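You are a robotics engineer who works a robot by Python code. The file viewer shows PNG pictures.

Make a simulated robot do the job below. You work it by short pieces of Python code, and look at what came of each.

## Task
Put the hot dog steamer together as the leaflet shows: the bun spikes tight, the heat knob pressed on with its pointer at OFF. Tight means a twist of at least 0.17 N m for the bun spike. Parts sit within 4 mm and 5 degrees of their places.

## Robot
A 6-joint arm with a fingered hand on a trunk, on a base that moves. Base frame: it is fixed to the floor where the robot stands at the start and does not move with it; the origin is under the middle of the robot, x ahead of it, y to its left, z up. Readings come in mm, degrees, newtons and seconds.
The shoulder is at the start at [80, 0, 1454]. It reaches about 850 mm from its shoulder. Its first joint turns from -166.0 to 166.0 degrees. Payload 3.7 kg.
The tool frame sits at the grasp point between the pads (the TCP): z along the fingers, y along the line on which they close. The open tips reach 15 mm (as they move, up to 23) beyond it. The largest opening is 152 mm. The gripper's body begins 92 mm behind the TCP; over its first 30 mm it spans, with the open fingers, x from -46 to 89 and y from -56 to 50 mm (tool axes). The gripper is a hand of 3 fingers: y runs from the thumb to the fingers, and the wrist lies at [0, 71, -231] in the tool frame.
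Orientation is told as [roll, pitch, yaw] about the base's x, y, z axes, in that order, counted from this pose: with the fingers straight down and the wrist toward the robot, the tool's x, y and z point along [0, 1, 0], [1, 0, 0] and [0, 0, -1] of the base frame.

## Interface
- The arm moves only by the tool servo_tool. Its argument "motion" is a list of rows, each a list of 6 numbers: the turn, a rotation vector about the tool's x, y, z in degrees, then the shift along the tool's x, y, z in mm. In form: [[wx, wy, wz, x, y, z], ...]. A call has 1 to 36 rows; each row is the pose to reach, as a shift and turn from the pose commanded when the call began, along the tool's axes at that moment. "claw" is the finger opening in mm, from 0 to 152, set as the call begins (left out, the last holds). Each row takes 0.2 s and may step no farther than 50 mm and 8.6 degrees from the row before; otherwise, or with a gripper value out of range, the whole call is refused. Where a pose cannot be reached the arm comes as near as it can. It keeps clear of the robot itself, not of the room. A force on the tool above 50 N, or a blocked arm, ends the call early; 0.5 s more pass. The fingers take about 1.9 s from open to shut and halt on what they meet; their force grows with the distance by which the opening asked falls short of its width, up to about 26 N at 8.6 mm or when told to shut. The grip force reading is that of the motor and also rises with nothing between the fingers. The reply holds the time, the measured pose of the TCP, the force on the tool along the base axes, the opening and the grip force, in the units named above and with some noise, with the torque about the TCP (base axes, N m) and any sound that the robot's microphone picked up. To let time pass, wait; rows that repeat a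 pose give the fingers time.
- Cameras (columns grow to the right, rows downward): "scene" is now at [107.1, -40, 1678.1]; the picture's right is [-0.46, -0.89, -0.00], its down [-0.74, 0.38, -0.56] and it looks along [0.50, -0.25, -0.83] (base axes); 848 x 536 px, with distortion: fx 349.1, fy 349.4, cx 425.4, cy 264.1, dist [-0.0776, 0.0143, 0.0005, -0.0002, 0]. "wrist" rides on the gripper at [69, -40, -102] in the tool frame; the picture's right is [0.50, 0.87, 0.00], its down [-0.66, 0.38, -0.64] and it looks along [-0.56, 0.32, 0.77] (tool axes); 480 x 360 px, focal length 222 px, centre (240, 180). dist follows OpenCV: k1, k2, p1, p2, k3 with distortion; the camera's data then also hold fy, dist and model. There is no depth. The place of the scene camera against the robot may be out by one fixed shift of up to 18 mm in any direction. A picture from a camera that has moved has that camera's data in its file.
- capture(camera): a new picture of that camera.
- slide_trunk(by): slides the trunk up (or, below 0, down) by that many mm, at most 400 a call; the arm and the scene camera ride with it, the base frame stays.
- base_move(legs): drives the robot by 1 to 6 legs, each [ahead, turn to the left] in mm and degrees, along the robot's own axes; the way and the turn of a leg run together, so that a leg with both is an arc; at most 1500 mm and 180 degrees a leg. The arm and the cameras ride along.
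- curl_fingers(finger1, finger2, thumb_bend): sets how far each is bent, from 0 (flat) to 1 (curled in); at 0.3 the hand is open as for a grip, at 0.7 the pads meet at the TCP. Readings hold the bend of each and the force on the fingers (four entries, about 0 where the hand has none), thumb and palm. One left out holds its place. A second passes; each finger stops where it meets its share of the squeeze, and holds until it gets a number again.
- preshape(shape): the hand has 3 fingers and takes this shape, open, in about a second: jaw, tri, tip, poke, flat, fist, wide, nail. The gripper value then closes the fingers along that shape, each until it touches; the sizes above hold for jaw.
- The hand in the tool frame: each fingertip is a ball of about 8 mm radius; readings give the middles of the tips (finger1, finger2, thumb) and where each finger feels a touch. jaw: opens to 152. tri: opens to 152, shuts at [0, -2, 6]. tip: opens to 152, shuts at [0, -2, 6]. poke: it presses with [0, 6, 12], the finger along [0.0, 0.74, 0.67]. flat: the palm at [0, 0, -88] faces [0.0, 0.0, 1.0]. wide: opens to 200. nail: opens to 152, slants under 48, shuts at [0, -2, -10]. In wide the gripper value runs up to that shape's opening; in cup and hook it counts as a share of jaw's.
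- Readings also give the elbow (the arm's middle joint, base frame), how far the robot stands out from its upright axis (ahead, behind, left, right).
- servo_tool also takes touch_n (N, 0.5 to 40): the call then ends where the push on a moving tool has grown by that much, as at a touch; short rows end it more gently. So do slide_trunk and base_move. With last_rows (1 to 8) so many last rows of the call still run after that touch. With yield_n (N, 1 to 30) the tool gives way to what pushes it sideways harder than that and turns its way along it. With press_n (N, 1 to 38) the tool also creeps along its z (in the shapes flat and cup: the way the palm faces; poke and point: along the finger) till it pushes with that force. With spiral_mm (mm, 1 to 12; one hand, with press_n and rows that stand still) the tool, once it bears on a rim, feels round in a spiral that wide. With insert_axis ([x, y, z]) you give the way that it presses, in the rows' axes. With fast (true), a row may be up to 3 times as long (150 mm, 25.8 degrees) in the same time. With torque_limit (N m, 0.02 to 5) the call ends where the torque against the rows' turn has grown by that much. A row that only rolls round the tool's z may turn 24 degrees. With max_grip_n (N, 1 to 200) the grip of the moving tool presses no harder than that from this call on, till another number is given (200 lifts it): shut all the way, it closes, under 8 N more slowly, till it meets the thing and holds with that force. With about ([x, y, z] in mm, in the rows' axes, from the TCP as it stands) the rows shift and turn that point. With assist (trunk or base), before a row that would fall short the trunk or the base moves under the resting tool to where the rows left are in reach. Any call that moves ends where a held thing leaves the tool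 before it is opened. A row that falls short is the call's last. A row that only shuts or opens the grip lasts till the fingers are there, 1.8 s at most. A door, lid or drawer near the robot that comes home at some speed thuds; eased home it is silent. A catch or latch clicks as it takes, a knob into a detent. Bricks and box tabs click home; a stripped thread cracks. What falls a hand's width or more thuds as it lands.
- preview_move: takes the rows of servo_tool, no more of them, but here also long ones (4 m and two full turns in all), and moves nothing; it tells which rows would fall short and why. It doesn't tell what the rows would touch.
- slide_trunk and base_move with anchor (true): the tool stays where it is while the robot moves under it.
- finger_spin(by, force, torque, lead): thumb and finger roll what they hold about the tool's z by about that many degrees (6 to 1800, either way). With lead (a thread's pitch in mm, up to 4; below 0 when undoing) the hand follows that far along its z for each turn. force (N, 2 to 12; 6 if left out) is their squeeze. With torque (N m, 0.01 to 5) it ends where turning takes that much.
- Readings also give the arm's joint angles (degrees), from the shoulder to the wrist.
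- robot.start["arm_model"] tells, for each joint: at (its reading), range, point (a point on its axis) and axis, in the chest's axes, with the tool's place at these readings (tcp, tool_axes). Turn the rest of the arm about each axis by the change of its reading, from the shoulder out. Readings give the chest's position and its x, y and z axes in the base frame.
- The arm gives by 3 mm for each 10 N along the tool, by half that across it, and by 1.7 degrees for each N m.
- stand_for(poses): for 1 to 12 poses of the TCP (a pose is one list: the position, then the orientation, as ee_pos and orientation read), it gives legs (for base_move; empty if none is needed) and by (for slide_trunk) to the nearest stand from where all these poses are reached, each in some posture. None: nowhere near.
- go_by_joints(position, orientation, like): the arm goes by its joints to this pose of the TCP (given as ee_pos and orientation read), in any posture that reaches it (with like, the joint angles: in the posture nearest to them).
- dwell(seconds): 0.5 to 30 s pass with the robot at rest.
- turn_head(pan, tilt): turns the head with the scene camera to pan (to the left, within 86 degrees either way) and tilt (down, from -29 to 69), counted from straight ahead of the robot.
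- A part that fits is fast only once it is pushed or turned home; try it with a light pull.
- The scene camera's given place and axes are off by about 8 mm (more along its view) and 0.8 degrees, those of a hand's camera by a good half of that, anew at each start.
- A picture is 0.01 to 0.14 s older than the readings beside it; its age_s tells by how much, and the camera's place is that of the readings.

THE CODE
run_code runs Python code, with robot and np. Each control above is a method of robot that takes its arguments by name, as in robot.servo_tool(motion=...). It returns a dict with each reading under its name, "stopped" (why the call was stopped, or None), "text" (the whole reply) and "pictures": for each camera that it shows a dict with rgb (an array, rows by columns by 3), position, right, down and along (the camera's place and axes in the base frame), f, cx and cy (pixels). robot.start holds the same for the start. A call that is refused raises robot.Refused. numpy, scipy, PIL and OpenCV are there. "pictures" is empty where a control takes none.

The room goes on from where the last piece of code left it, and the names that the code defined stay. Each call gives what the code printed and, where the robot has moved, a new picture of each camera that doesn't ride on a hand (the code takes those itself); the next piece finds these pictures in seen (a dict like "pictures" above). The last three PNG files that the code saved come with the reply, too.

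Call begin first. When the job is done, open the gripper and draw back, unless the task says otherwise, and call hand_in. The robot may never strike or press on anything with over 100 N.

Request:
begin()

```text
The code runs in /workdir/runs/start0.
t: 0.0
ee_pos: [128.8, -563.7, 1173.1]
orientation: [0.1, 0.0, 0.0]
wrist_force: [-0.3, 0.1, 0.3]
wrist_torque: [-0.02, 0.01, -0.01]
finger_gap: 152.0
grasp_force: 0.1
shape: jaw
bend: [0.3, 0.3, 0.3]
finger forces: [0.1, 0.1, 0.1, 0.0, 0.1, 0.0]
fingertips: [[72.8, 41.6, 5.8], [-73.0, 42.3, 5.9], [0.5, -84.2, 6.6]]
joint angles: [78.1, 63.8, 0.0, 49.0, -43.8, -114.8, -96.5]
elbow: [144.3, -312.9, 1334.7]
trunk travel left (down, up): [-814.0, 26.0]
robot x, y, heading: [-3.8, -2.5, -0.1]
stands out: [268.0, 268.0, 304.0, 650.0]
chest position: [0.3, -0.4, 1455.1]
chest axes: [[1.0, 0.0, 0.0], [0.0, 1.0, 0.0002], [0.0, -0.0002, 1.0]]
head pan, tilt: [-27.2, 56.1]
at 0 s; pictures: scene
```

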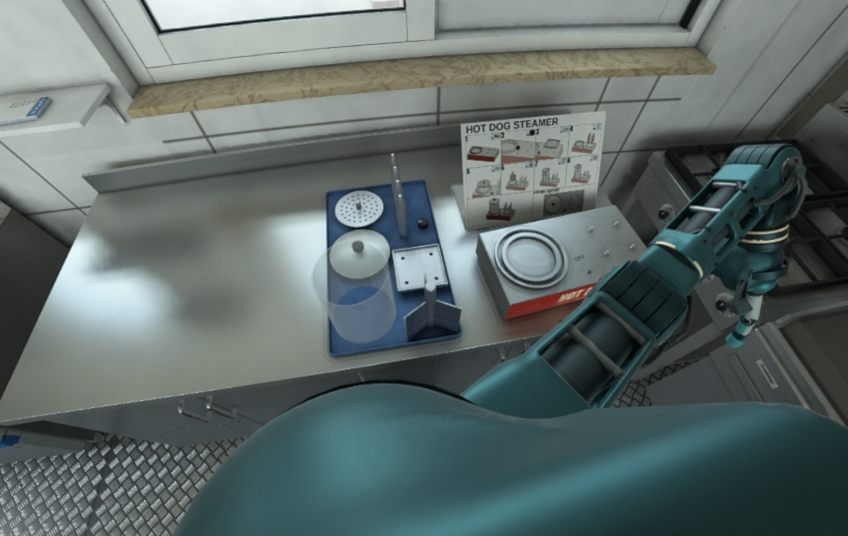

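```python
import numpy as np, cv2
from PIL import Image
print({k:v for k,v in robot.start.items() if k not in('pictures','text')})
p=robot.start['pictures']['scene']
print({k:v for k,v in p.items() if k!='rgb'})
def crop(p,x0,y0,x1,y1,s,name):
    im=p['rgb'] if isinstance(p,dict) else p
    c=cv2.resize(im[y0:y1,x0:x1],None,fx=s,fy=s,interpolation=cv2.INTER_CUBIC)
    Image.fromarray(c).save(name)
crop(p,450,100,620,240,6,'a.png')
crop(p,300,140,660,370,4,'b.png')
```

```text
{'stopped': None, 't': 0.0, 'ee_pos': [128.8, -563.7, 1173.1], 'orientation': [0.1, 0.0, 0.0], 'wrist_force': [-0.3, 0.1, 0.3], 'wrist_torque': [-0.02, 0.01, -0.01], 'finger_gap': 152.0, 'grasp_force': 0.1, 'shape': 'jaw', 'bend': [0.3, 0.3, 0.3], 'finger forces': [0.1, 0.1, 0.1, 0.0, 0.1, 0.0], 'fingertips': [[72.8, 41.6, 5.8], [-73.0, 42.3, 5.9], [0.5, -84.2, 6.6]], 'joint angles': [78.1, 63.8, 0.0, 49.0, -43.8, -114.8, -96.5], 'elbow': [144.3, -312.9, 1334.7], 'trunk travel left (down, up)': [-814.0, 26.0], 'robot x, y, heading': [-3.8, -2.5, -0.1], 'stands out': [268.0, 268.0, 304.0, 650.0], 'chest position': [0.3, -0.4, 1455.1], 'chest axes': [[1.0, 0.0, 0.0], [0.0, 1.0, 0.0002], [0.0, -0.0002, 1.0]], 'head pan, tilt': [-27.2, 56.1], 'arm_model': {'at': [78.13, 63.78, 0.0, 49.0, -43.82, -114.75, -96.53], 'range': [[-164.0, 164.0], [-66.0, 124.0], [0.0, 0.0], [2.0, 147.0], [-164.0, 164.0], [-115.0, 55.0], [-172.0, 172.0]], 'point': [[80.0, 0.3, 98.3], [80.0, 0.3, 0.1], [98.9, -89.6, -45.2], [146.2, -314.5, -119.2], [164.9, -403.3, -119.1], [198.7, -563.9, -50.2], [153.7, -563.9, -103.8]], 'axis': [[0.0, -0.0002, -1.0], [-0.9786, -0.2058, 0.0001], [0.0, 0.0, 0.0], [-0.9786, -0.2058, 0.0001], [0.1897, -0.9022, 0.3874], [-0.7613, 0.1141, 0.6383], [-0.6425, -0.0001, -0.7662]], 'slides': [False, False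, False, False, False, False, False], 'tcp': [128.0, -563.9, -280.8], 'tool_axes': [[0.0001, 1.0, -0.0002], [1.0, -0.0001, 0.0003], [0.0003, -0.0002, -1.0]]}}
{'position': array([ 107.1,  -40. , 1678.1]), 'right': array([-4.576e-01, -8.892e-01, -2.000e-04]), 'down': array([-0.7383,  0.3801, -0.5572]), 'along': array([ 0.4955, -0.2548, -0.8304]), 'f': 349.1, 'cx': 425.4, 'cy': 264.1, 'fy': 349.4, 'dist': array([-0.0776,  0.0143,  0.0005, -0.0002,  0.    ]), 'model': 'radial', 'age_s': 0.094}
at 0 s; pictures: a.png, b.png
```

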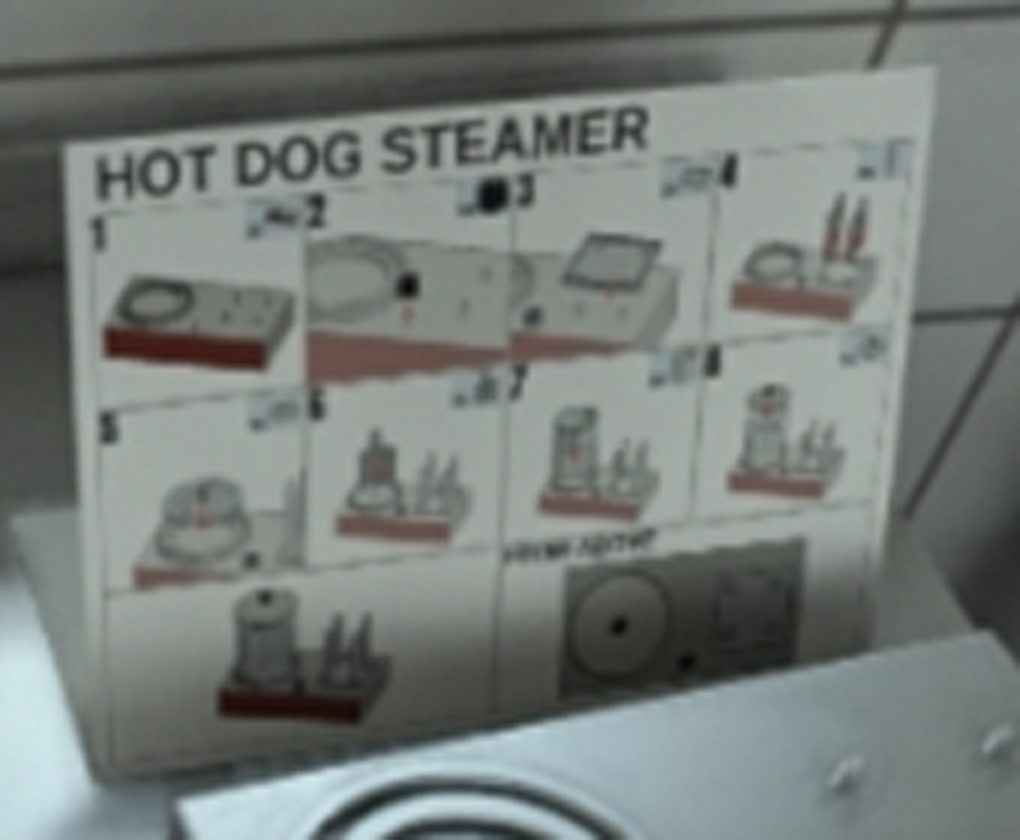

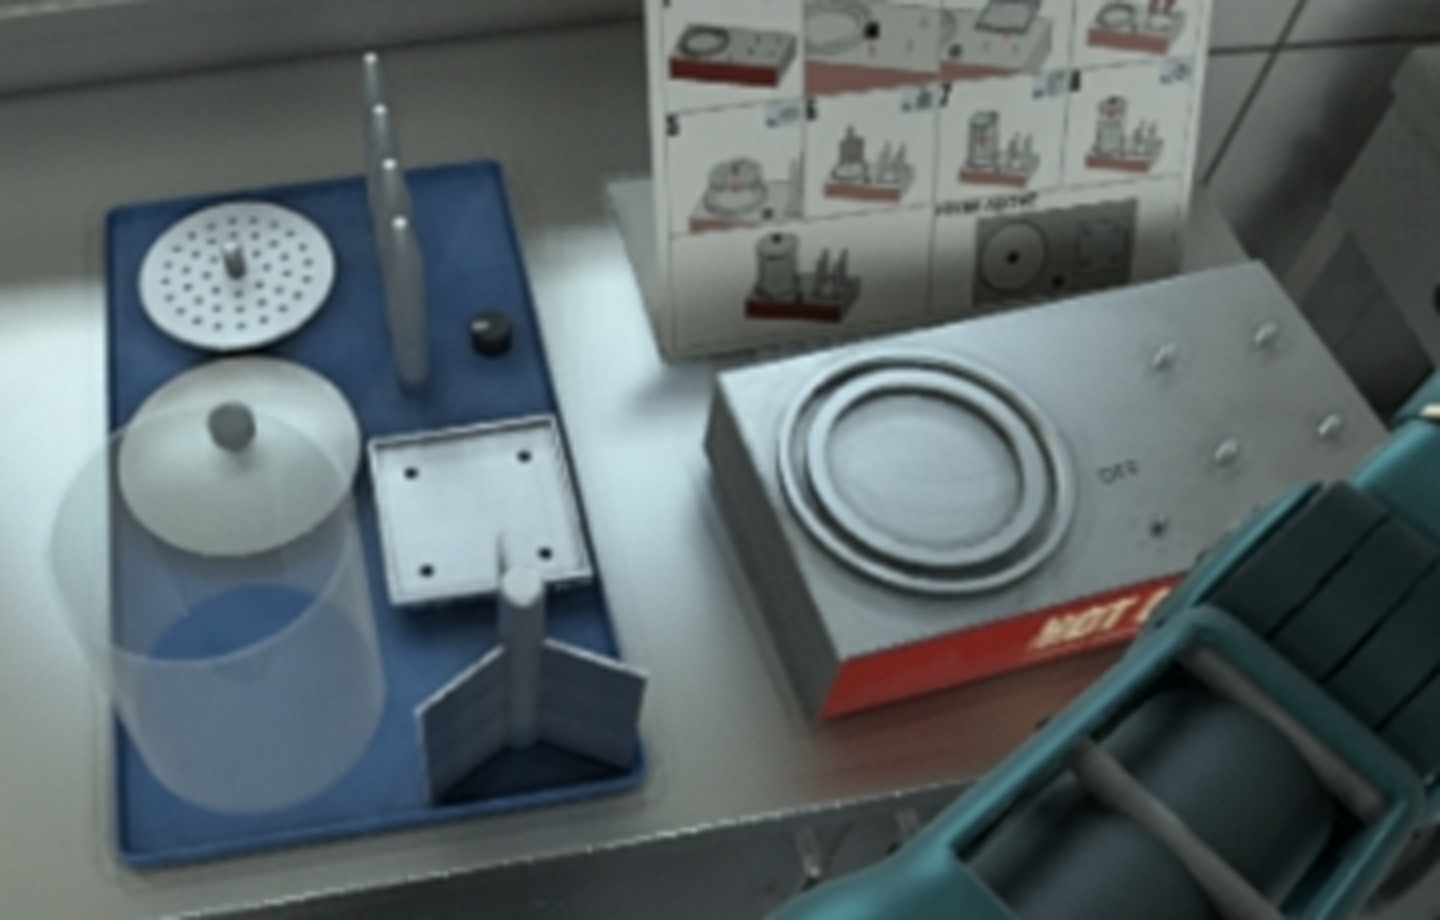

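```python
from scipy.spatial.transform import Rotation as Rot
np.set_printoptions(precision=1,suppress=True)
R0=np.array([[0,1,0],[1,0,0],[0,0,-1.]]).T
def Rm(o): return Rot.from_euler('xyz',o,degrees=True).as_matrix()@R0
def ori(R): return Rot.from_matrix(R@R0.T).as_euler('xyz',degrees=True)
def Kof(p): return np.array([[p['f'],0,p['cx']],[0,p.get('fy',p['f']),p['cy']],[0,0,1.]])
def Cof(p): return np.array([p['right'],p['down'],p['along']],float)
def ray(p,u,v):
    d=np.array(p.get('dist',np.zeros(5)),float)
    n=cv2.undistortPointsIter(np.array([[[u,v]]],float),Kof(p),d,None,None,(3,100,1e-9))[0,0]
    r=Cof(p).T@np.array([n[0],n[1],1.]); return np.array(p['position'],float),r/np.linalg.norm(r)
def onz(p,u,v,z):
    o,r=ray(p,u,v); return o+r*(z-o[2])/r[2]
def proj(p,X):
    X=np.atleast_2d(np.array(X,float)); c=(X-np.array(p['position']))@np.linalg.inv(Cof(p).T).T
    d=np.array(p.get('dist',np.zeros(5)),float)
    uv,_=cv2.projectPoints(c,np.zeros(3),np.zeros(3),Kof(p),d); return uv[:,0,:]
def tri(obs):
    A=np.zeros((3,3));b=np.zeros(3)
    for p,u,v in obs:
        o,r=ray(p,u,v);M=np.eye(3)-np.outer(r,r);A+=M;b+=M@o
    X=np.linalg.solve(A,b)
    return X,[float(np.round(np.linalg.norm(proj(p,X)[0]-[u,v]),1)) for p,u,v in obs]
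p0=p
for n,(u,v) in dict(cl=(0,420),cm=(500,343),trayFL=(330,356),trayFR=(461,336),trayBL=(327,192),trayBR=(424,181),baseFL=(505,319),leafL=(467,229),back=(95,192)).items():
    print(n,onz(p0,u,v,900))
r=robot.capture(camera='wrist'); print(r['text']); w=r['pictures']['wrist']; print({k:v for k,v in w.items() if k!='rgb'})
Image.fromarray(w['rgb']).save('w.png')
```

```text
cl [634.6 758.4 900. ]
cm [ 293.3 -332.5  900. ]
trayFL [445.6  33.  900. ]
trayFR [ 350.8 -260.   900. ]
trayBL [ 956.4 -128.2  900. ]
trayBR [ 859.  -421.7  900. ]
baseFL [ 339.1 -377.8  900. ]
leafL [ 624.8 -441.2  900. ]
back [1343.8  579.4  900. ]
taken
{'position': array([  88. , -493.7, 1275.3]), 'right': array([0.9, 0.5, 0. ]), 'down': array([ 0.4, -0.7,  0.6]), 'along': array([ 0.3, -0.6, -0.8]), 'f': 222.2, 'cx': 240.0, 'cy': 180.0, 'age_s': 0.109}
at 0 s; pictures: w.png
```

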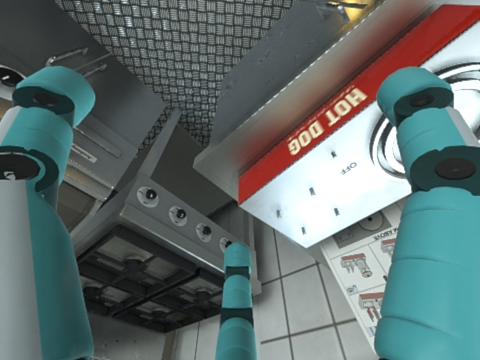

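```python
np.set_printoptions(precision=2,suppress=True)
crop(w,220,0,480,360,4,'a.png')
crop(p0,540,190,680,320,8,'b.png')
```

```text
at 0 s; pictures: a.png, b.png
```

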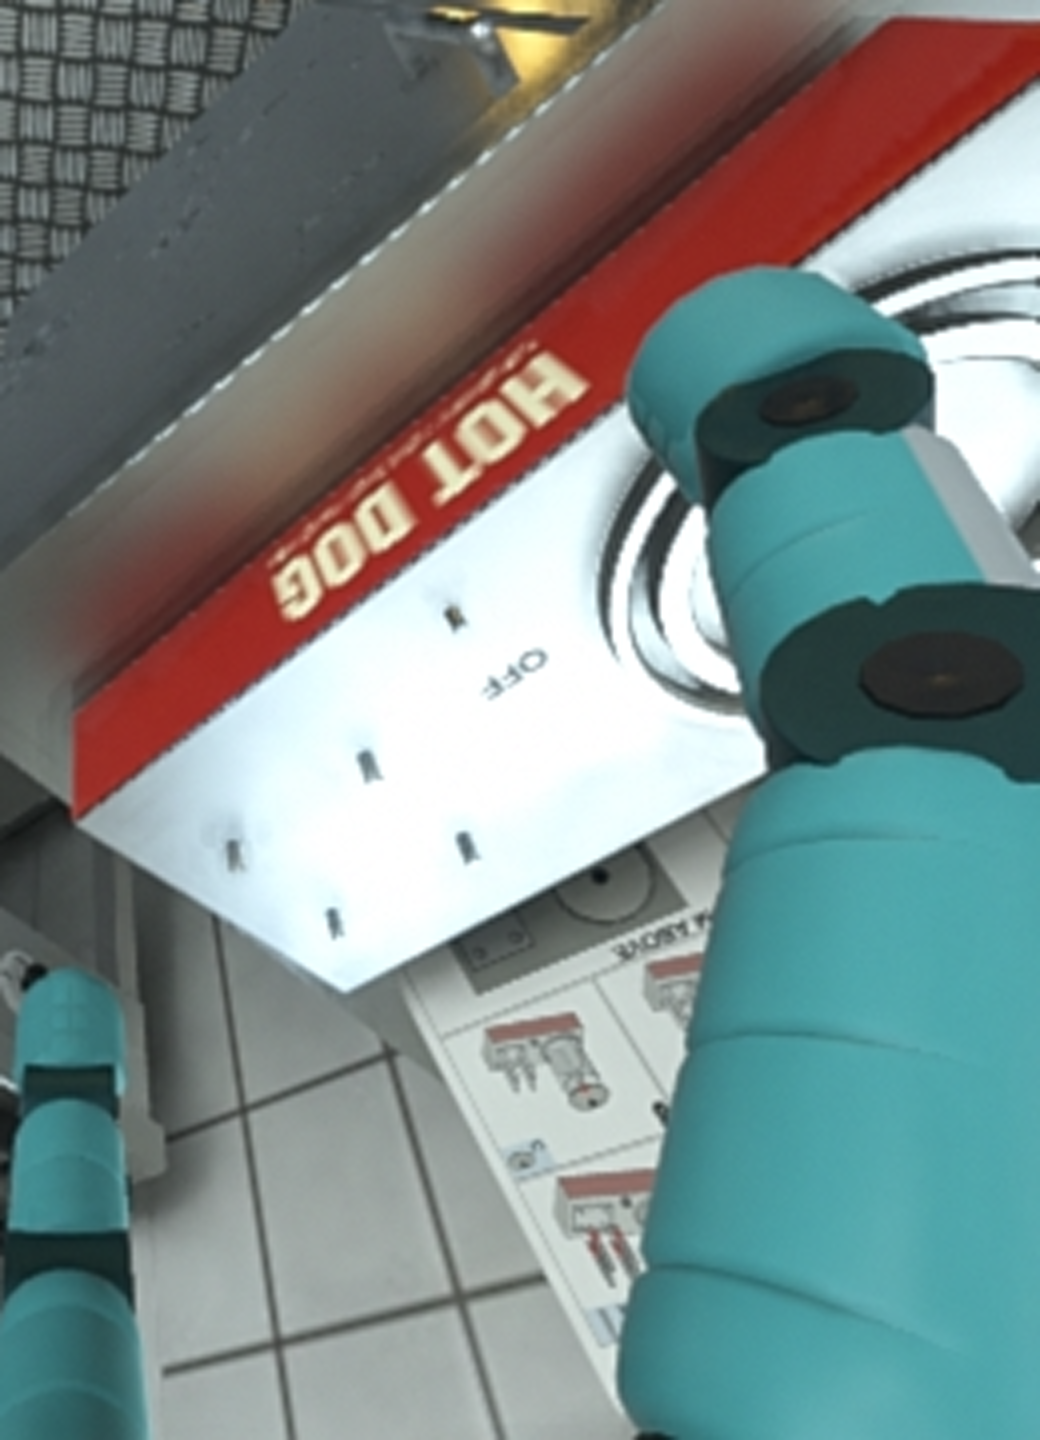

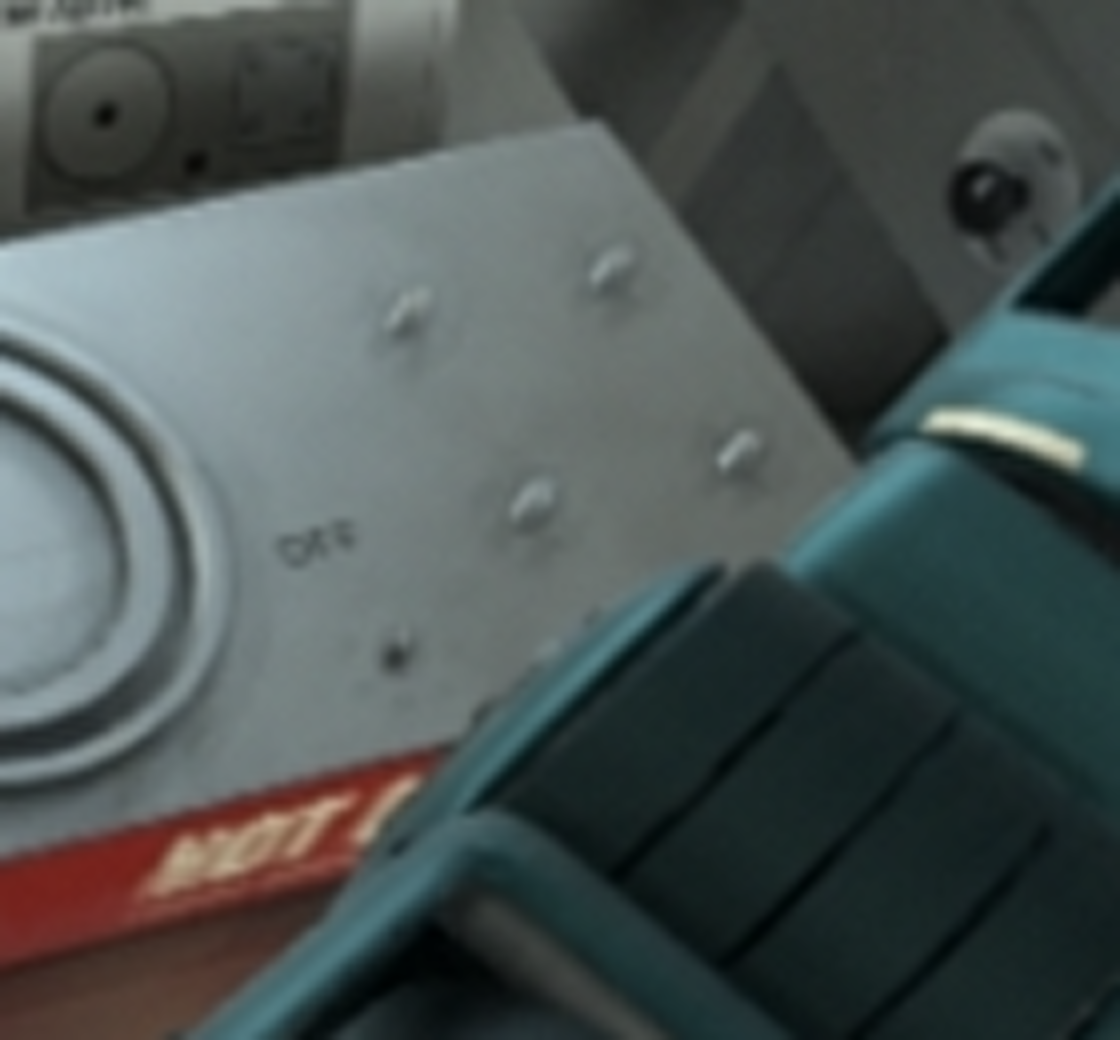

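```python
def c2(x0,y0,s): return lambda x,y:(x0+(x+.5)/s-.5,y0+(y+.5)/s-.5)
A=c2(220,0,4);B=c2(540,190,8)
for n,a,b in [('corner',(345,994),(598,121)),('knob',(455,617),(398,652)),('OFF',(515,672),(316,543)),('FL',(369,765),(533,503)),('FR',(234,855),(740,452)),('BL',(467,847),(408,310)),('BR',(335,922),(612,267))]:
    print(n,tri([(w,*A(*a)),(p0,*B(*b))]))
print(tri([(w,*A(890,18)),(p0,505,319)]))
```

```text
corner (array([ 464.08, -824.66,  970.53]), [0.4, 0.4])
knob (array([ 320.73, -592.96,  978.43]), [3.4, 2.3])
OFF (array([ 366.  , -601.64,  973.91]), [2.7, 1.9])
FL (array([ 345.03, -672.02,  977.57]), [2.3, 1.7])
FR (array([ 332.77, -758.89,  969.26]), [1.3, 1.0])
BL (array([ 423.1 , -688.78,  979.62]), [2.0, 1.6])
BR (array([ 407.98, -770.26,  976.25]), [1.3, 1.1])
(array([ 331.34, -372.29,  903.94]), [5.4, 2.9])
at 0 s; pictures: none, as the robot has not moved
```

```python
S={}
def upd(r):
    S['r']=r
    if 'ee_pos' in r: S['p']=np.array(r['ee_pos'],float); S['R']=Rm(r['orientation'])
    return r
def brief(r=None):
    r=r or S['r']
    ks=['t','stopped','ee_pos','orientation','wrist_force','wrist_torque','finger_gap','grasp_force','joint angles']
    print({k:r.get(k) for k in ks if k in r})
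def cap(c='wrist',name=None,s=2):
    p=robot.capture(camera=c)['pictures'][c]
    if name: crop(p,0,0,p['rgb'].shape[1],p['rgb'].shape[0],s,name)
    return p
upd(robot.start)
r=robot.turn_head(pan=-65,tilt=50); print(r['text']); p1=cap('scene','a.png',1.5)
r=upd(robot.turn_head(pan=-27,tilt=45)); p2=cap('scene')
```

```text
t: 1.4
ee_pos: [128.8, -563.7, 1173.1]
orientation: [0.1, 0.0, 0.0]
wrist_force: [0.4, -0.2, 0.3]
wrist_torque: [0.01, 0.0, -0.03]
finger_gap: 152.0
grasp_force: 0.0
shape: jaw
bend: [0.3, 0.3, 0.3]
finger forces: [0.0, 0.0, 0.0, 0.0, 0.0, 0.1]
fingertips: [[72.8, 41.6, 5.8], [-73.0, 42.3, 5.9], [0.5, -84.2, 6.6]]
joint angles: [78.1, 63.8, 0.0, 49.0, -43.8, -114.8, -96.5]
elbow: [144.3, -312.9, 1334.7]
trunk travel left (down, up): [-814.0, 26.0]
robot x, y, heading: [-3.8, -2.5, -0.1]
stands out: [268.0, 268.0, 304.0, 650.0]
chest position: [0.4, -0.4, 1455.1]
chest axes: [[1.0, 0.0, 0.0], [0.0, 1.0, 0.0002], [0.0, -0.0002, 1.0]]
head pan, tilt: [-64.9, 49.9]
at 3 s; pictures: scene, a.png
```

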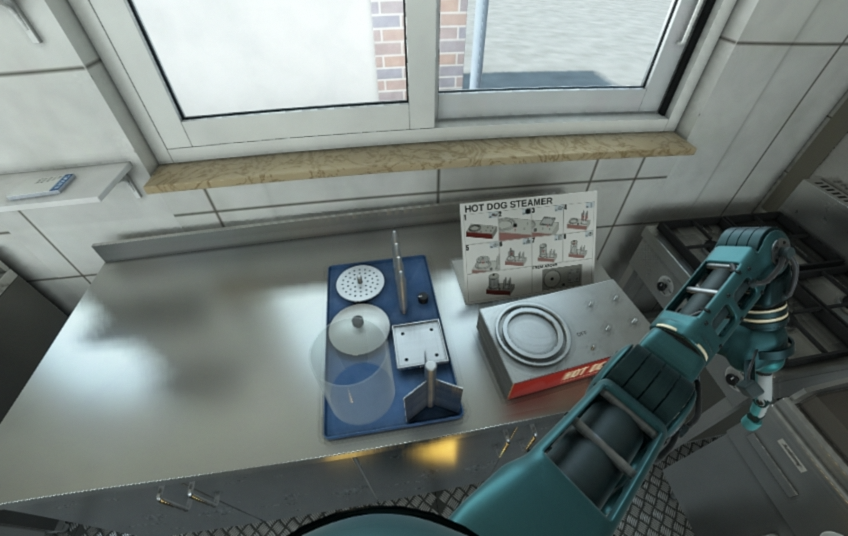

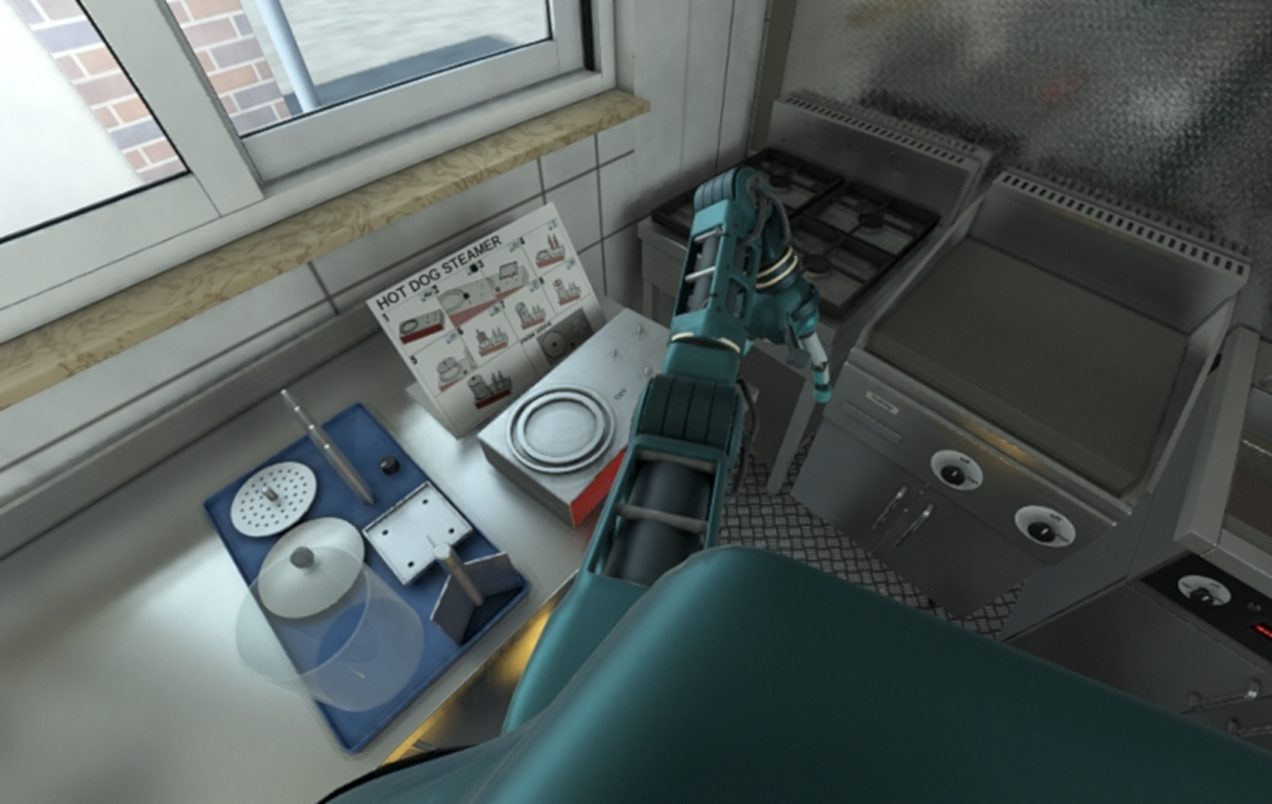

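```python
from scipy.optimize import least_squares
M=robot.start['arm_model']; JI=[0,1,3,4,5,6]
AT=np.array(M['at']);RG=np.array(M['range']);PT=np.array(M['point']);AX=np.array(M['axis'])
TA=np.array(M['tool_axes']).T
def rod(a,t):
    a=a/np.linalg.norm(a);K=np.array([[0,-a[2],a[1]],[a[2],0,-a[0]],[-a[1],a[0],0]]);return np.eye(3)+np.sin(t)*K+(1-np.cos(t))*K@K
def fk(q,pts=False):
    R=np.eye(3);t=np.zeros(3);P=[]
    for i in JI:
        P.append(R@PT[i]+t)
        Ri=rod(AX[i],np.radians(q[i]-AT[i])); t=t+R@(PT[i]-Ri@PT[i]); R=R@Ri
    if pts: return np.array(P+[R@np.array(M['tcp'])+t])
    return R@np.array(M['tcp'])+t,R@TA
def chest(r=None):
    r=r or S['r']; return np.array(r['chest position']),np.array(r['chest axes']).T
def ik(p,R,q0,ch=None):
    c,C=ch or chest(); pl=C.T@(np.array(p)-c);Rl=C.T@R
    def f(x):
        q=np.zeros(7);q[JI]=x;a,b=fk(q)
        return np.r_[a-pl,200*Rot.from_matrix(b@Rl.T).as_rotvec()]
    lo,hi=RG[JI,0],RG[JI,1]
    s=least_squares(f,np.clip(np.array(q0)[JI],lo+.01,hi-.01),bounds=(lo,hi),max_nfev=40)
    q=np.zeros(7);q[JI]=s.x;return q,np.linalg.norm(s.fun)
def iks(p,R,ch=None,n=12):
    out=[];rs=np.random.RandomState(0)
    for k in range(n):
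        q,e=ik(p,R,rs.uniform(RG[:,0],RG[:,1]+1e-6)*.8,ch)
        if e<1 and not any(np.abs(q-o).max()<2 for o in out): out.append(q)
    return out
print(fk(AT*0,True)); print(fk(AT*0))
for (a,b) in [((461,124),(0,0)),((606,111),(0,0))]:
    print([onz(p0,*a,z) for z in (1100,1150,1200)])
X=tri([(p0,461,124),(p1,366/1.5,302/1.5),(p2,459,204)]);print(X)
```

```text
[[  80.      0.3    98.3 ]
 [  79.98    0.28    0.1 ]
 [ 115.02    0.21 -341.2 ]
 [  79.96    0.21 -424.9 ]
 [  79.94    0.21 -602.9 ]
 [  79.94    0.14 -672.88]
 [ 173.98    0.12 -825.02]]
(array([ 173.98,    0.12, -825.02]), array([[-0.  ,  0.77,  0.64],
       [ 1.  ,  0.  , -0.  ],
       [-0.  ,  0.64, -0.77]]))
[array([ 823.56, -519.94, 1100.  ]), array([ 761.59, -478.43, 1150.  ]), array([ 699.63, -436.92, 1200.  ])]
[array([ 693.62, -946.03, 1100.  ]), array([ 642.89, -867.67, 1150.  ]), array([ 592.16, -789.31, 1200.  ])]
(array([1036.73, -660.98,  924.72]), [1.0, 1.0, 0.6])
at 3 s; pictures: none, as the robot has not moved
```

```python
CAMP=np.array([69,-40,-102.])
Rw=Rm(robot.start['orientation'])
CAMR=Rw.T@Cof(w).T   # columns right,down,along in tool
print(CAMR, Rw.T@(w['position']-np.array(robot.start['ee_pos'])))
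def campose(cp,target,roll):
    a=np.array(target,float)-cp;a/=np.linalg.norm(a)
    rt=np.cross(a,[0,0,1.]);rt/=np.linalg.norm(rt);dn=np.cross(a,rt)
    C=rod(a,np.radians(roll))@np.array([rt,dn,a]).T
    R=C@np.linalg.inv(CAMR); R=Rot.from_matrix(R).as_matrix()
    return np.array(cp)-R@CAMP,R
for roll in range(0,360,30):
    p,R=campose(np.array([370,-560,1200.]),[610,-640,1050],roll)
    print(roll,p,ori(R),R[:,2],[q.round() for q in iks(p,R,n=6)])
```

```text
[[ 0.5  -0.66 -0.56]
 [ 0.87  0.38  0.32]
 [-0.   -0.65  0.76]] [  70.18  -40.8  -102.08]
0 [ 477.97 -596.06 1138.29] [ 101.01   29.57 -102.93] [ 0.94 -0.31  0.17] []
30 [ 476.85 -598.3  1137.69] [  99.27   55.26 -119.7 ] [ 0.79 -0.6   0.09] []
60 [ 475.38 -599.7  1136.1 ] [  60.46   76.94 -171.57] [ 0.6  -0.79 -0.11] [array([ 60.,  42.,   0.,  25., 164., -58.,   4.])]
90 [ 473.98 -599.9  1133.96] [-20.49  65.46  94.72] [ 0.42 -0.82 -0.39] [array([  52.,   34.,    0.,   57., -135.,  -23.,  -39.]), array([ 52.,  34.,   0.,  57.,  45.,  23., 141.])]
120 [ 473.   -598.84 1131.82] [-29.16  40.21  72.08] [ 0.29 -0.69 -0.67] [array([ 49.,  42.,   0.,  59., -68., -41., -92.]), array([ 49.,  42.,   0.,  59., 112.,  41.,  88.])]
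150 [ 472.71 -596.8  1130.28] [-25.9   14.64  58.05] [ 0.25 -0.42 -0.87] [array([ 50.,  60.,   0.,  38., -49., -61., -91.])]
180 [ 473.19 -594.33 1129.73] [-16.71  -9.41  42.92] [ 0.31 -0.1  -0.94] []
210 [ 474.32 -592.09 1130.33] [  0.51 -29.47  21.49] [ 0.45  0.19 -0.87] []
240 [ 475.78 -590.68 1131.92] [ 29.24 -40.11 -10.76] [ 0.64  0.37 -0.67] []
270 [ 477.18 -590.48 1134.07] [ 61.43 -35.43 -46.39] [ 0.83  0.41 -0.39] []
300 [ 478.16 -591.55 1136.2 ] [ 83.23 -18.4  -72.03] [ 0.96  0.27 -0.11] []
330 [ 478.45 -593.59 1137.75] [ 95.27   4.42 -89.09] [1.   0.01 0.09] []
at 3 s; pictures: none, as the robot has not moved
```

```python
from scipy.spatial.transform import Slerp
def rows_to(p,R,p0_=None,R0_=None,step=35,astep=6.5):
    pa=S['p'] if p0_ is None else p0_;Ra=S['R'] if R0_ is None else R0_
    d=Ra.T@(np.array(p,float)-pa);wv=Rot.from_matrix(Ra.T@R).as_rotvec(degrees=True)
    n=int(max(1,np.ceil(np.linalg.norm(d)/step),np.ceil(np.linalg.norm(wv)/astep)))
    return [list(map(float,np.r_[wv,d]*(k+1)/n)) for k in range(n)]
def pathq(p,R,n=12):
    q=np.array(S['r']['joint angles']);out=[]
    wv=Rot.from_matrix(S['R'].T@R).as_rotvec()
    for k in range(1,n+1):
        pk=S['p']+(np.array(p)-S['p'])*k/n;Rk=S['R']@Rot.from_rotvec(wv*k/n).as_matrix()
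        q2,e=ik(pk,Rk,q);out.append((q2,e,np.abs(q2-q).max()));q=q2
    return out
def move(p,R=None,step=35,astep=6.5,check=True,**kw):
    R=S['R'] if R is None else R
    if check:
        pq=pathq(p,R)
        if max(e for q,e,d in pq)>4:
            print('PATH NOT OK',[(q.round(),round(e,1)) for q,e,d in pq]); raise RuntimeError('path')
    rows=rows_to(p,R,step=step,astep=astep)
    if len(rows)>36:
        wv=Rot.from_matrix(S['R'].T@R).as_rotvec()
        r=move((S['p']+np.array(p))/2,S['R']@Rot.from_rotvec(wv/2).as_matrix(),step,astep,False,**kw)
        if r['stopped']: return r
        return move(p,R,step,astep,False,**kw)
    r=upd(robot.servo_tool(motion=rows,**kw))
    if r['stopped']: print('STOPPED',r['stopped'])
    return r
print(robot.preview_move(motion=[[0,0,0,0,0,-60]])['text'])
p,R=campose(np.array([370,-560,1200.]),[610,-640,1050],110)
for q,e,d in pathq(p+[-100,0,80],R): print(q.round(),round(e,1),round(d))
print(robot.preview_move(motion=rows_to(p+[-100,0,80],R))['text'])
```

```text
would fall short: row 1 (row 1: joint 5 at its end (1 is at the shoulder); short by 51.0 mm and 0.0 degrees; no clear posture reaches the last pose from here; it does with the tool turned by [-30.0, 0.0, 0.0] degrees about the base axes; with assist the robot looks for a place from which the rows are in reach)
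fingertips at the last pose, as now bent (base frame): [[170.0, -491.0, 1227.0], [170.0, -637.0, 1227.0], [44.0, -564.0, 1227.0]]
[  75.   59.    0.   59.  -47. -112. -101.] 0.0 10
[  72.   56.    0.   67.  -49. -109. -105.] 0.0 8
[  69.   52.    0.   73.  -50. -104. -108.] 0.0 6
[  67.   49.    0.   79.  -51.  -99. -110.] 0.0 5
[  64.   46.    0.   83.  -51.  -93. -113.] 0.0 6
[  62.   43.    0.   87.  -51.  -87. -115.] 0.0 6
[  61.   40.    0.   90.  -50.  -80. -116.] 0.0 7
[  60.   38.    0.   92.  -49.  -72. -118.] 0.0 8
[  59.   35.    0.   93.  -47.  -64. -120.] 0.0 8
[  58.   33.    0.   94.  -45.  -55. -123.] 0.0 9
[  59.   32.    0.   93.  -42.  -46. -126.] 0.0 9
[  59.   31.    0.   92.  -38.  -37. -130.] 0.0 9
every row is in reach
fingertips at the last pose, as now bent (base frame): [[312.0, -589.0, 1154.0], [449.0, -565.0, 1200.0], [363.0, -658.0, 1272.0]]
at 3 s; pictures: scene
```

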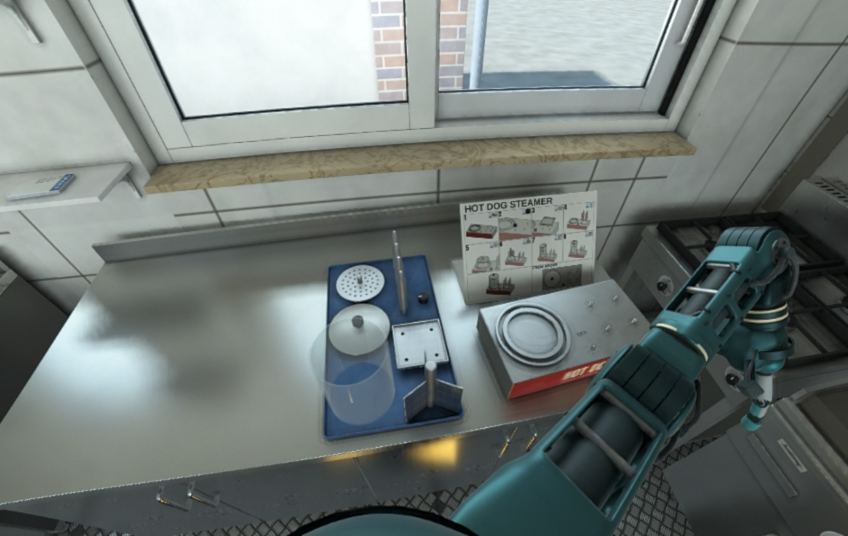

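```python
move(p+[-100,0,80],R); brief()
w1=cap('wrist','a.png')
```

```text
{'t': 6.5, 'stopped': None, 'ee_pos': [372.9, -599.7, 1211.8], 'orientation': [-28.6, 49.1, 77.5], 'wrist_force': [-0.1, 0.3, -0.1], 'wrist_torque': [-0.01, 0.01, -0.02], 'finger_gap': 152.0, 'grasp_force': 0.1, 'joint angles': [59.1, 30.8, 0.0, 92.2, -38.4, -36.5, -130.3]}
at 6 s; pictures: scene, a.png
```

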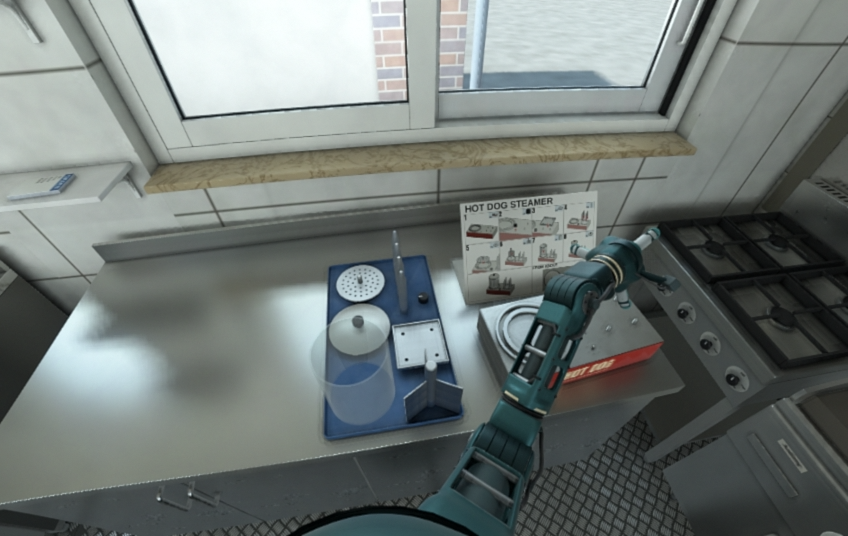

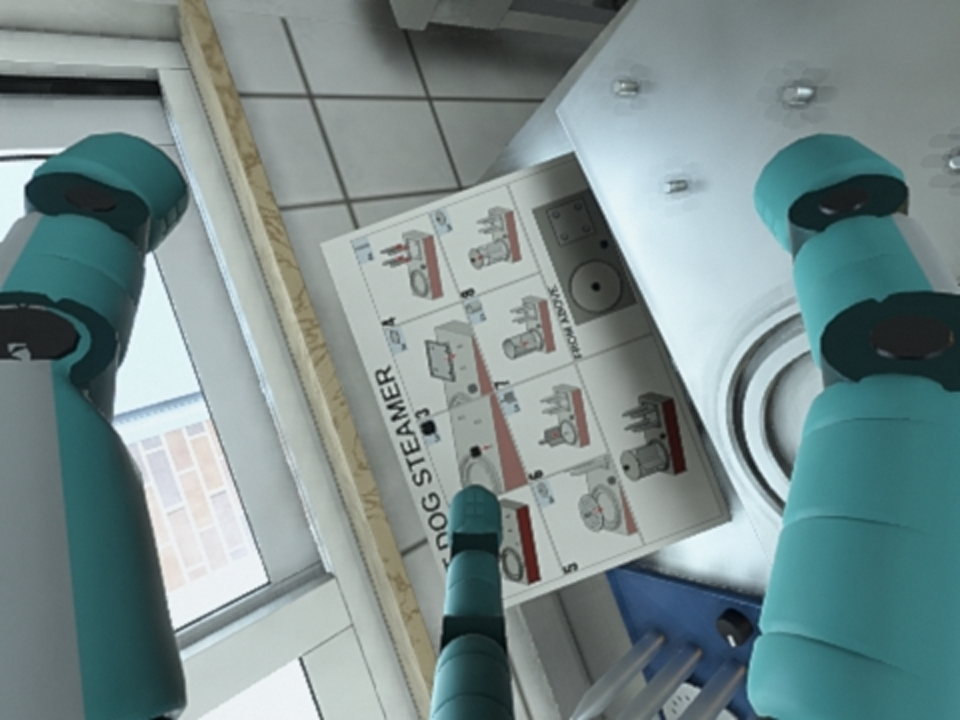

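```python
TR=tri([(w1,160,121.5),(p0,606,111)]);print(TR)
BL=tri([(w1,365,260),(p0,467,229)]);print(BL)
print(tri([(w1,277.5,55.5),(w,*A(345,994))]))
print(tri([(w1,367,314),(p0,422.5,223)]))
```

```text
(array([ 644.26, -867.82, 1147.71]), [1.0, 0.8])
(array([ 613.55, -434.02,  909.53]), [2.3, 1.5])
(array([ 455.26, -813.59,  976.43]), [1.5, 1.0])
(array([ 687.25, -329.6 ,  914.13]), [2.3, 1.6])
at 6 s; pictures: none, as the robot has not moved
```

```python
YC=-17.4
e1=np.array([np.cos(np.radians(YC)),np.sin(np.radians(YC)),0]);e2=np.array([-e1[1],e1[0],0]);e3=np.array([0,0,1.])
def cf(X): return np.array([X@e1,X@e2,X[2]])
def bf(a,b,z): return a*e1+b*e2+z*e3
def rect(p,O,U,V,W,H,s):
    uu,vv=np.meshgrid(np.arange(int(W*s))/s,np.arange(int(H*s))/s)
    X=O+uu[...,None]*U+vv[...,None]*V
    if 'dist' in p: uv=proj(p,X.reshape(-1,3)).reshape(*uu.shape,2)
    else:
        c=(X-np.array(p['position']))@np.linalg.inv(Cof(p).T).T; uv=c[...,:2]/np.maximum(c[...,2:],1e-3)*p['f']+[p['cx'],p['cy']]
    return cv2.remap(p['rgb'],uv[...,0].astype('f4'),uv[...,1].astype('f4'),cv2.INTER_CUBIC)
LC=bf(795,-433,1027);LN=-.84*e1+.547*e3;LV=-(.547*e1+.84*e3);LU=-e2
for d in (300,260):
  p,R=campose(LC+LN*d,LC,100)
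  print(p,[(q.round(),round(e)) for q,e,_ in pathq(p,R,3)])
p,R=campose(LC+LN*270,LC+LV*15,100)
move(p,R);brief()
w2=cap('wrist','a.png')
Image.fromarray(rect(w2,LC-LU*220-LV*160,LU,LV,440,320,3)).save('b.png')
```

```text
[ 490.18 -612.5  1119.72] [(array([  56.,   32.,    0.,   81.,  -54.,  -29., -115.]), 0), (array([ 53.,  35.,   0.,  67., -79., -24., -91.]), 0), (array([  50.,   41.,    0.,   47., -114.,  -26.,  -56.]), 0)]
[ 522.25 -622.55 1097.84] [(array([  55.,   33.,    0.,   77.,  -59.,  -28., -110.]), 0), (array([ 51.,  39.,   0.,  56., -94., -25., -74.]), 0), (array([  49.,   55.,    0.,   13., -138.,  -37.,  -27.]), 9)]
{'t': 8.3, 'stopped': None, 'ee_pos': [510.0, -618.3, 1096.2], 'orientation': [-16.4, 55.7, 93.9], 'wrist_force': [-0.2, -0.3, 0.3], 'wrist_torque': [0.0, 0.0, -0.02], 'finger_gap': 152.0, 'grasp_force': 0.1, 'joint angles': [48.9, 51.3, 0.0, 23.2, -130.6, -33.1, -38.2]}
at 8 s; pictures: scene, a.png, b.png
```

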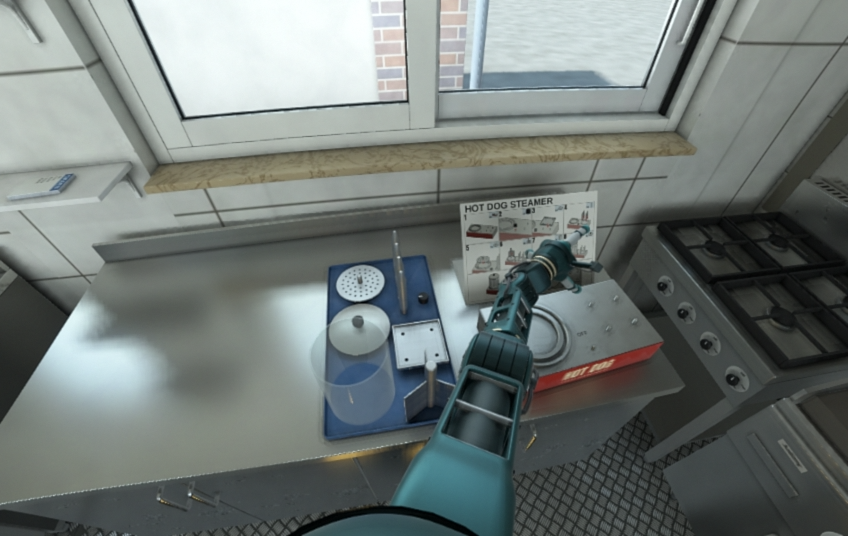

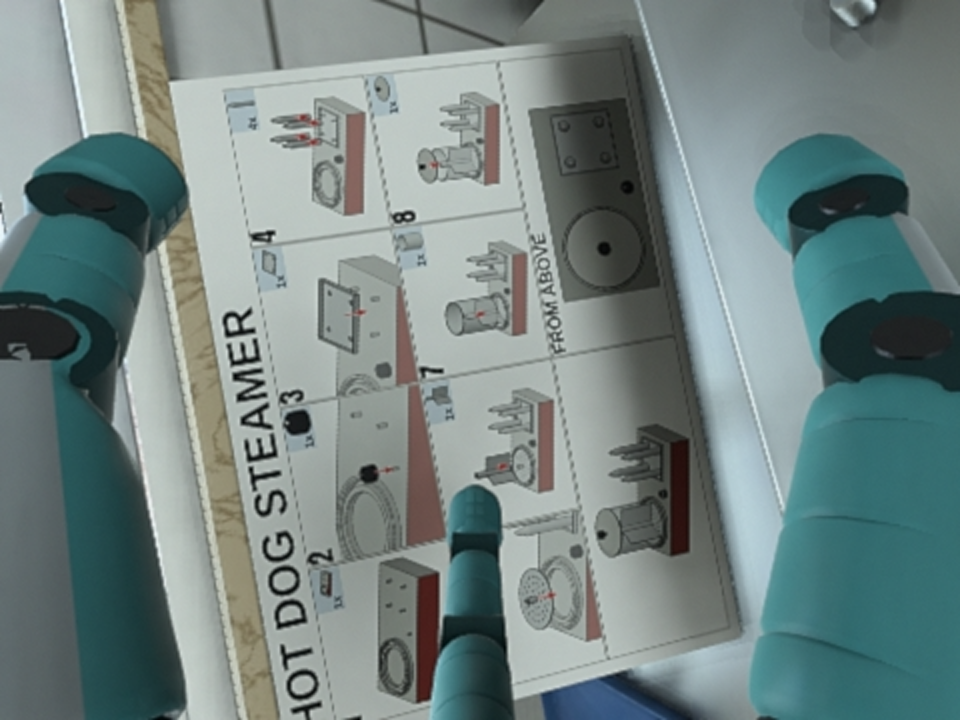

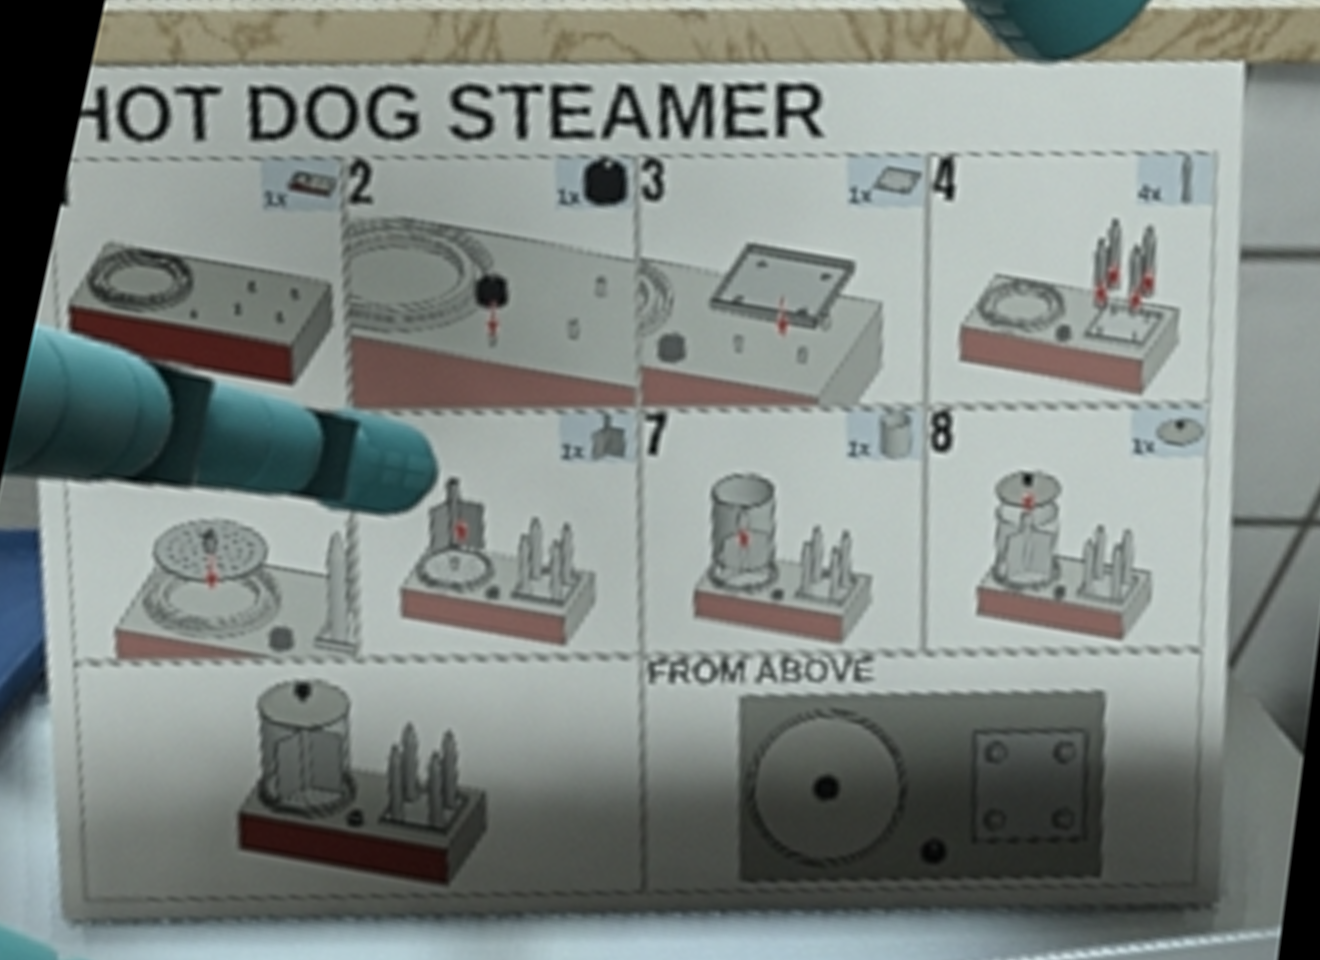

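```python
ch0=(np.zeros(3),np.eye(3))
for dz in (-450,-350,-250):
  for rad in (300,400,500,560,620):
    s=''
    for yaw in range(0,181,20):
        q,e=ik([80+rad,0,dz],Rm([0,0,yaw]),[0,30,0,70,-40,-80,-yaw],ch0)
        s+=(' %4d/%4d'%(q[5],q[6]) if e<1 else '     --   ')
    print(dz,rad,s)
```

```text
-450 300      --        --        --        --        --        --    -106/-125  -96/-140  -88/-159     --   
-450 400      --        --        --        --        --    -111/-108 -100/-124  -91/-141  -85/-159     --   
-450 500      --    -114/ -18     --        --    -109/ -82 -100/-101  -90/-119  -82/-137  -76/-158     --   
-450 560      --        --        --        --        --     -87/ -91  -81/-112  -73/-133  -67/-156     --   
-450 620      --        --        --        --        --        --        --        --     -52/-151     --   
-350 300      --        --        --        --        --        --        --        --    -113/-166     --   
-350 400      --        --        --        --        --        --        --    -109/-151 -105/-165     --   
-350 500      --        --        --        --        --    -113/-113 -105/-129  -98/-146  -93/-162     --   
-350 560      --        --        --        --    -110/ -84 -103/-105  -95/-123  -89/-142  -84/-160     --   
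-350 620      --        --        --        --        --        --     -79/-112  -76/-135  -72/-157     --   
-250 300      --        --        --        --        --        --        --        --        --        --   
-250 400      --        --        --        --        --        --        --        --        --        --   
-250 500      --        --        --        --        --        --        --    -111/-153 -108/-166     --   
-250 560      --        --        --        --        --    -113/-115 -106/-132 -101/-148  -98/-164     --   
-250 620      --        --        --        --        --        --     -92/-122  -88/-142  -85/-161     --
at 8 s; pictures: none, as the robot has not moved
```

```python
def snap(name=None,s=2):
    r=robot.dwell(seconds=0.5);upd(r)
    p=cap('wrist',name,s);p['tp']=S['p'].copy();p['tR']=S['R'].copy();p['q']=r['joint angles'];p['base']=r['robot x, y, heading'];return p
cal=[snap()]
cands=[(bf(540,-433,1200),bf(760,-433,1000),130),(bf(500,-330,1220),bf(760,-450,1000),160),(bf(480,-520,1200),bf(720,-430,1000),150),
(bf(470,-560,1180),bf(720,-430,1000),110),(bf(450,-450,1160),bf(760,-433,1030),70),(bf(480,-300,1200),bf(720,-470,1000),80),(bf(520,-400,1260),bf(700,-450,970),100),(bf(500,-420,1200),bf(640,-450,970),140),(bf(450,-420,1130),bf(700,-450,990),120)]
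for cp,tg,ro in cands:
    p,R=campose(cp,tg,ro)
    pq=pathq(p,R)
    P=fk(pq[-1][0],True)+chest()[0]
    print(p,ori(R),pq[-1][0].round(),round(max(e for q,e,d in pq),1),P[:,2].round())
    if max(e for q,e,d in pq)<2 and p[2]>1065:
        move(p,R); cal.append(snap())
print(len(cal))
def sheet(L,name,nc=3,s=1):
    ims=[x['rgb'] if isinstance(x,dict) else x for x in L]
    while len(ims)%nc: ims.append(ims[0]*0)
    im=np.vstack([np.hstack(ims[i:i+nc]) for i in range(0,len(ims),nc)])
    Image.fromarray(cv2.resize(im,None,fx=s,fy=s,interpolation=cv2.INTER_CUBIC)).save(name)
sheet(cal,'a.png')
```

```text
[ 473.95 -606.24 1110.56] [-15.15  31.78  75.41] [ 48.  56.   0.  34. -66. -47. -94.] 0.0 [1553. 1455. 1295. 1261. 1263. 1242. 1111.]
[ 451.25 -532.6  1137.45] [-16.92   8.47  30.49] [ 45.  74.   0.  13. -51. -86. -67.] 1.6 [1553. 1455. 1393. 1354. 1345. 1301. 1138.]
[ 401.85 -636.7  1116.99] [-18.51  16.23  81.61] [  62.   75.    0.    2.  -39.  -28. -113.] 18.6 [1553. 1455. 1402. 1350. 1311. 1272. 1114.]
[ 388.27 -660.6  1108.86] [-25.6   48.56 108.33] [ 73.  44.   0.  46. -84.  21. -79.] 62.4 [1553. 1455. 1232. 1196. 1194. 1195. 1109.]
[ 409.96 -598.08 1111.54] [ -5.85  84.76 122.33] [  57.   27.    0.   53. -164.  -40.  -10.] 55.2 [1553. 1455. 1167. 1119. 1091. 1125. 1119.]
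[ 429.51 -518.27 1127.91] [ 0.29 70.35 85.12] [  36.   55.    0.    2. -124.  -84.  -49.] 28.8 [1553. 1455. 1285. 1210. 1112. 1141. 1117.]
[ 432.09 -578.96 1150.73] [11.34 44.24 99.78] [ 43.  70.   0.   2. -98. -54. -83.] 41.0 [1553. 1455. 1368. 1308. 1252. 1246. 1141.]
[ 406.64 -585.1  1088.12] [ 2.32 24.46 63.85] [ 48.  67.   0.  13. -67. -65. -90.] 16.2 [1553. 1455. 1351. 1302. 1271. 1242. 1092.]
[ 404.04 -585.17 1064.9 ] [-31.24  40.21  64.92] [  49.   58.    0.    2. -111.  -55.  -33.] 44.5 [1553. 1455. 1303. 1231. 1141. 1139. 1046.]
3
at 13 s; pictures: scene, a.png
```

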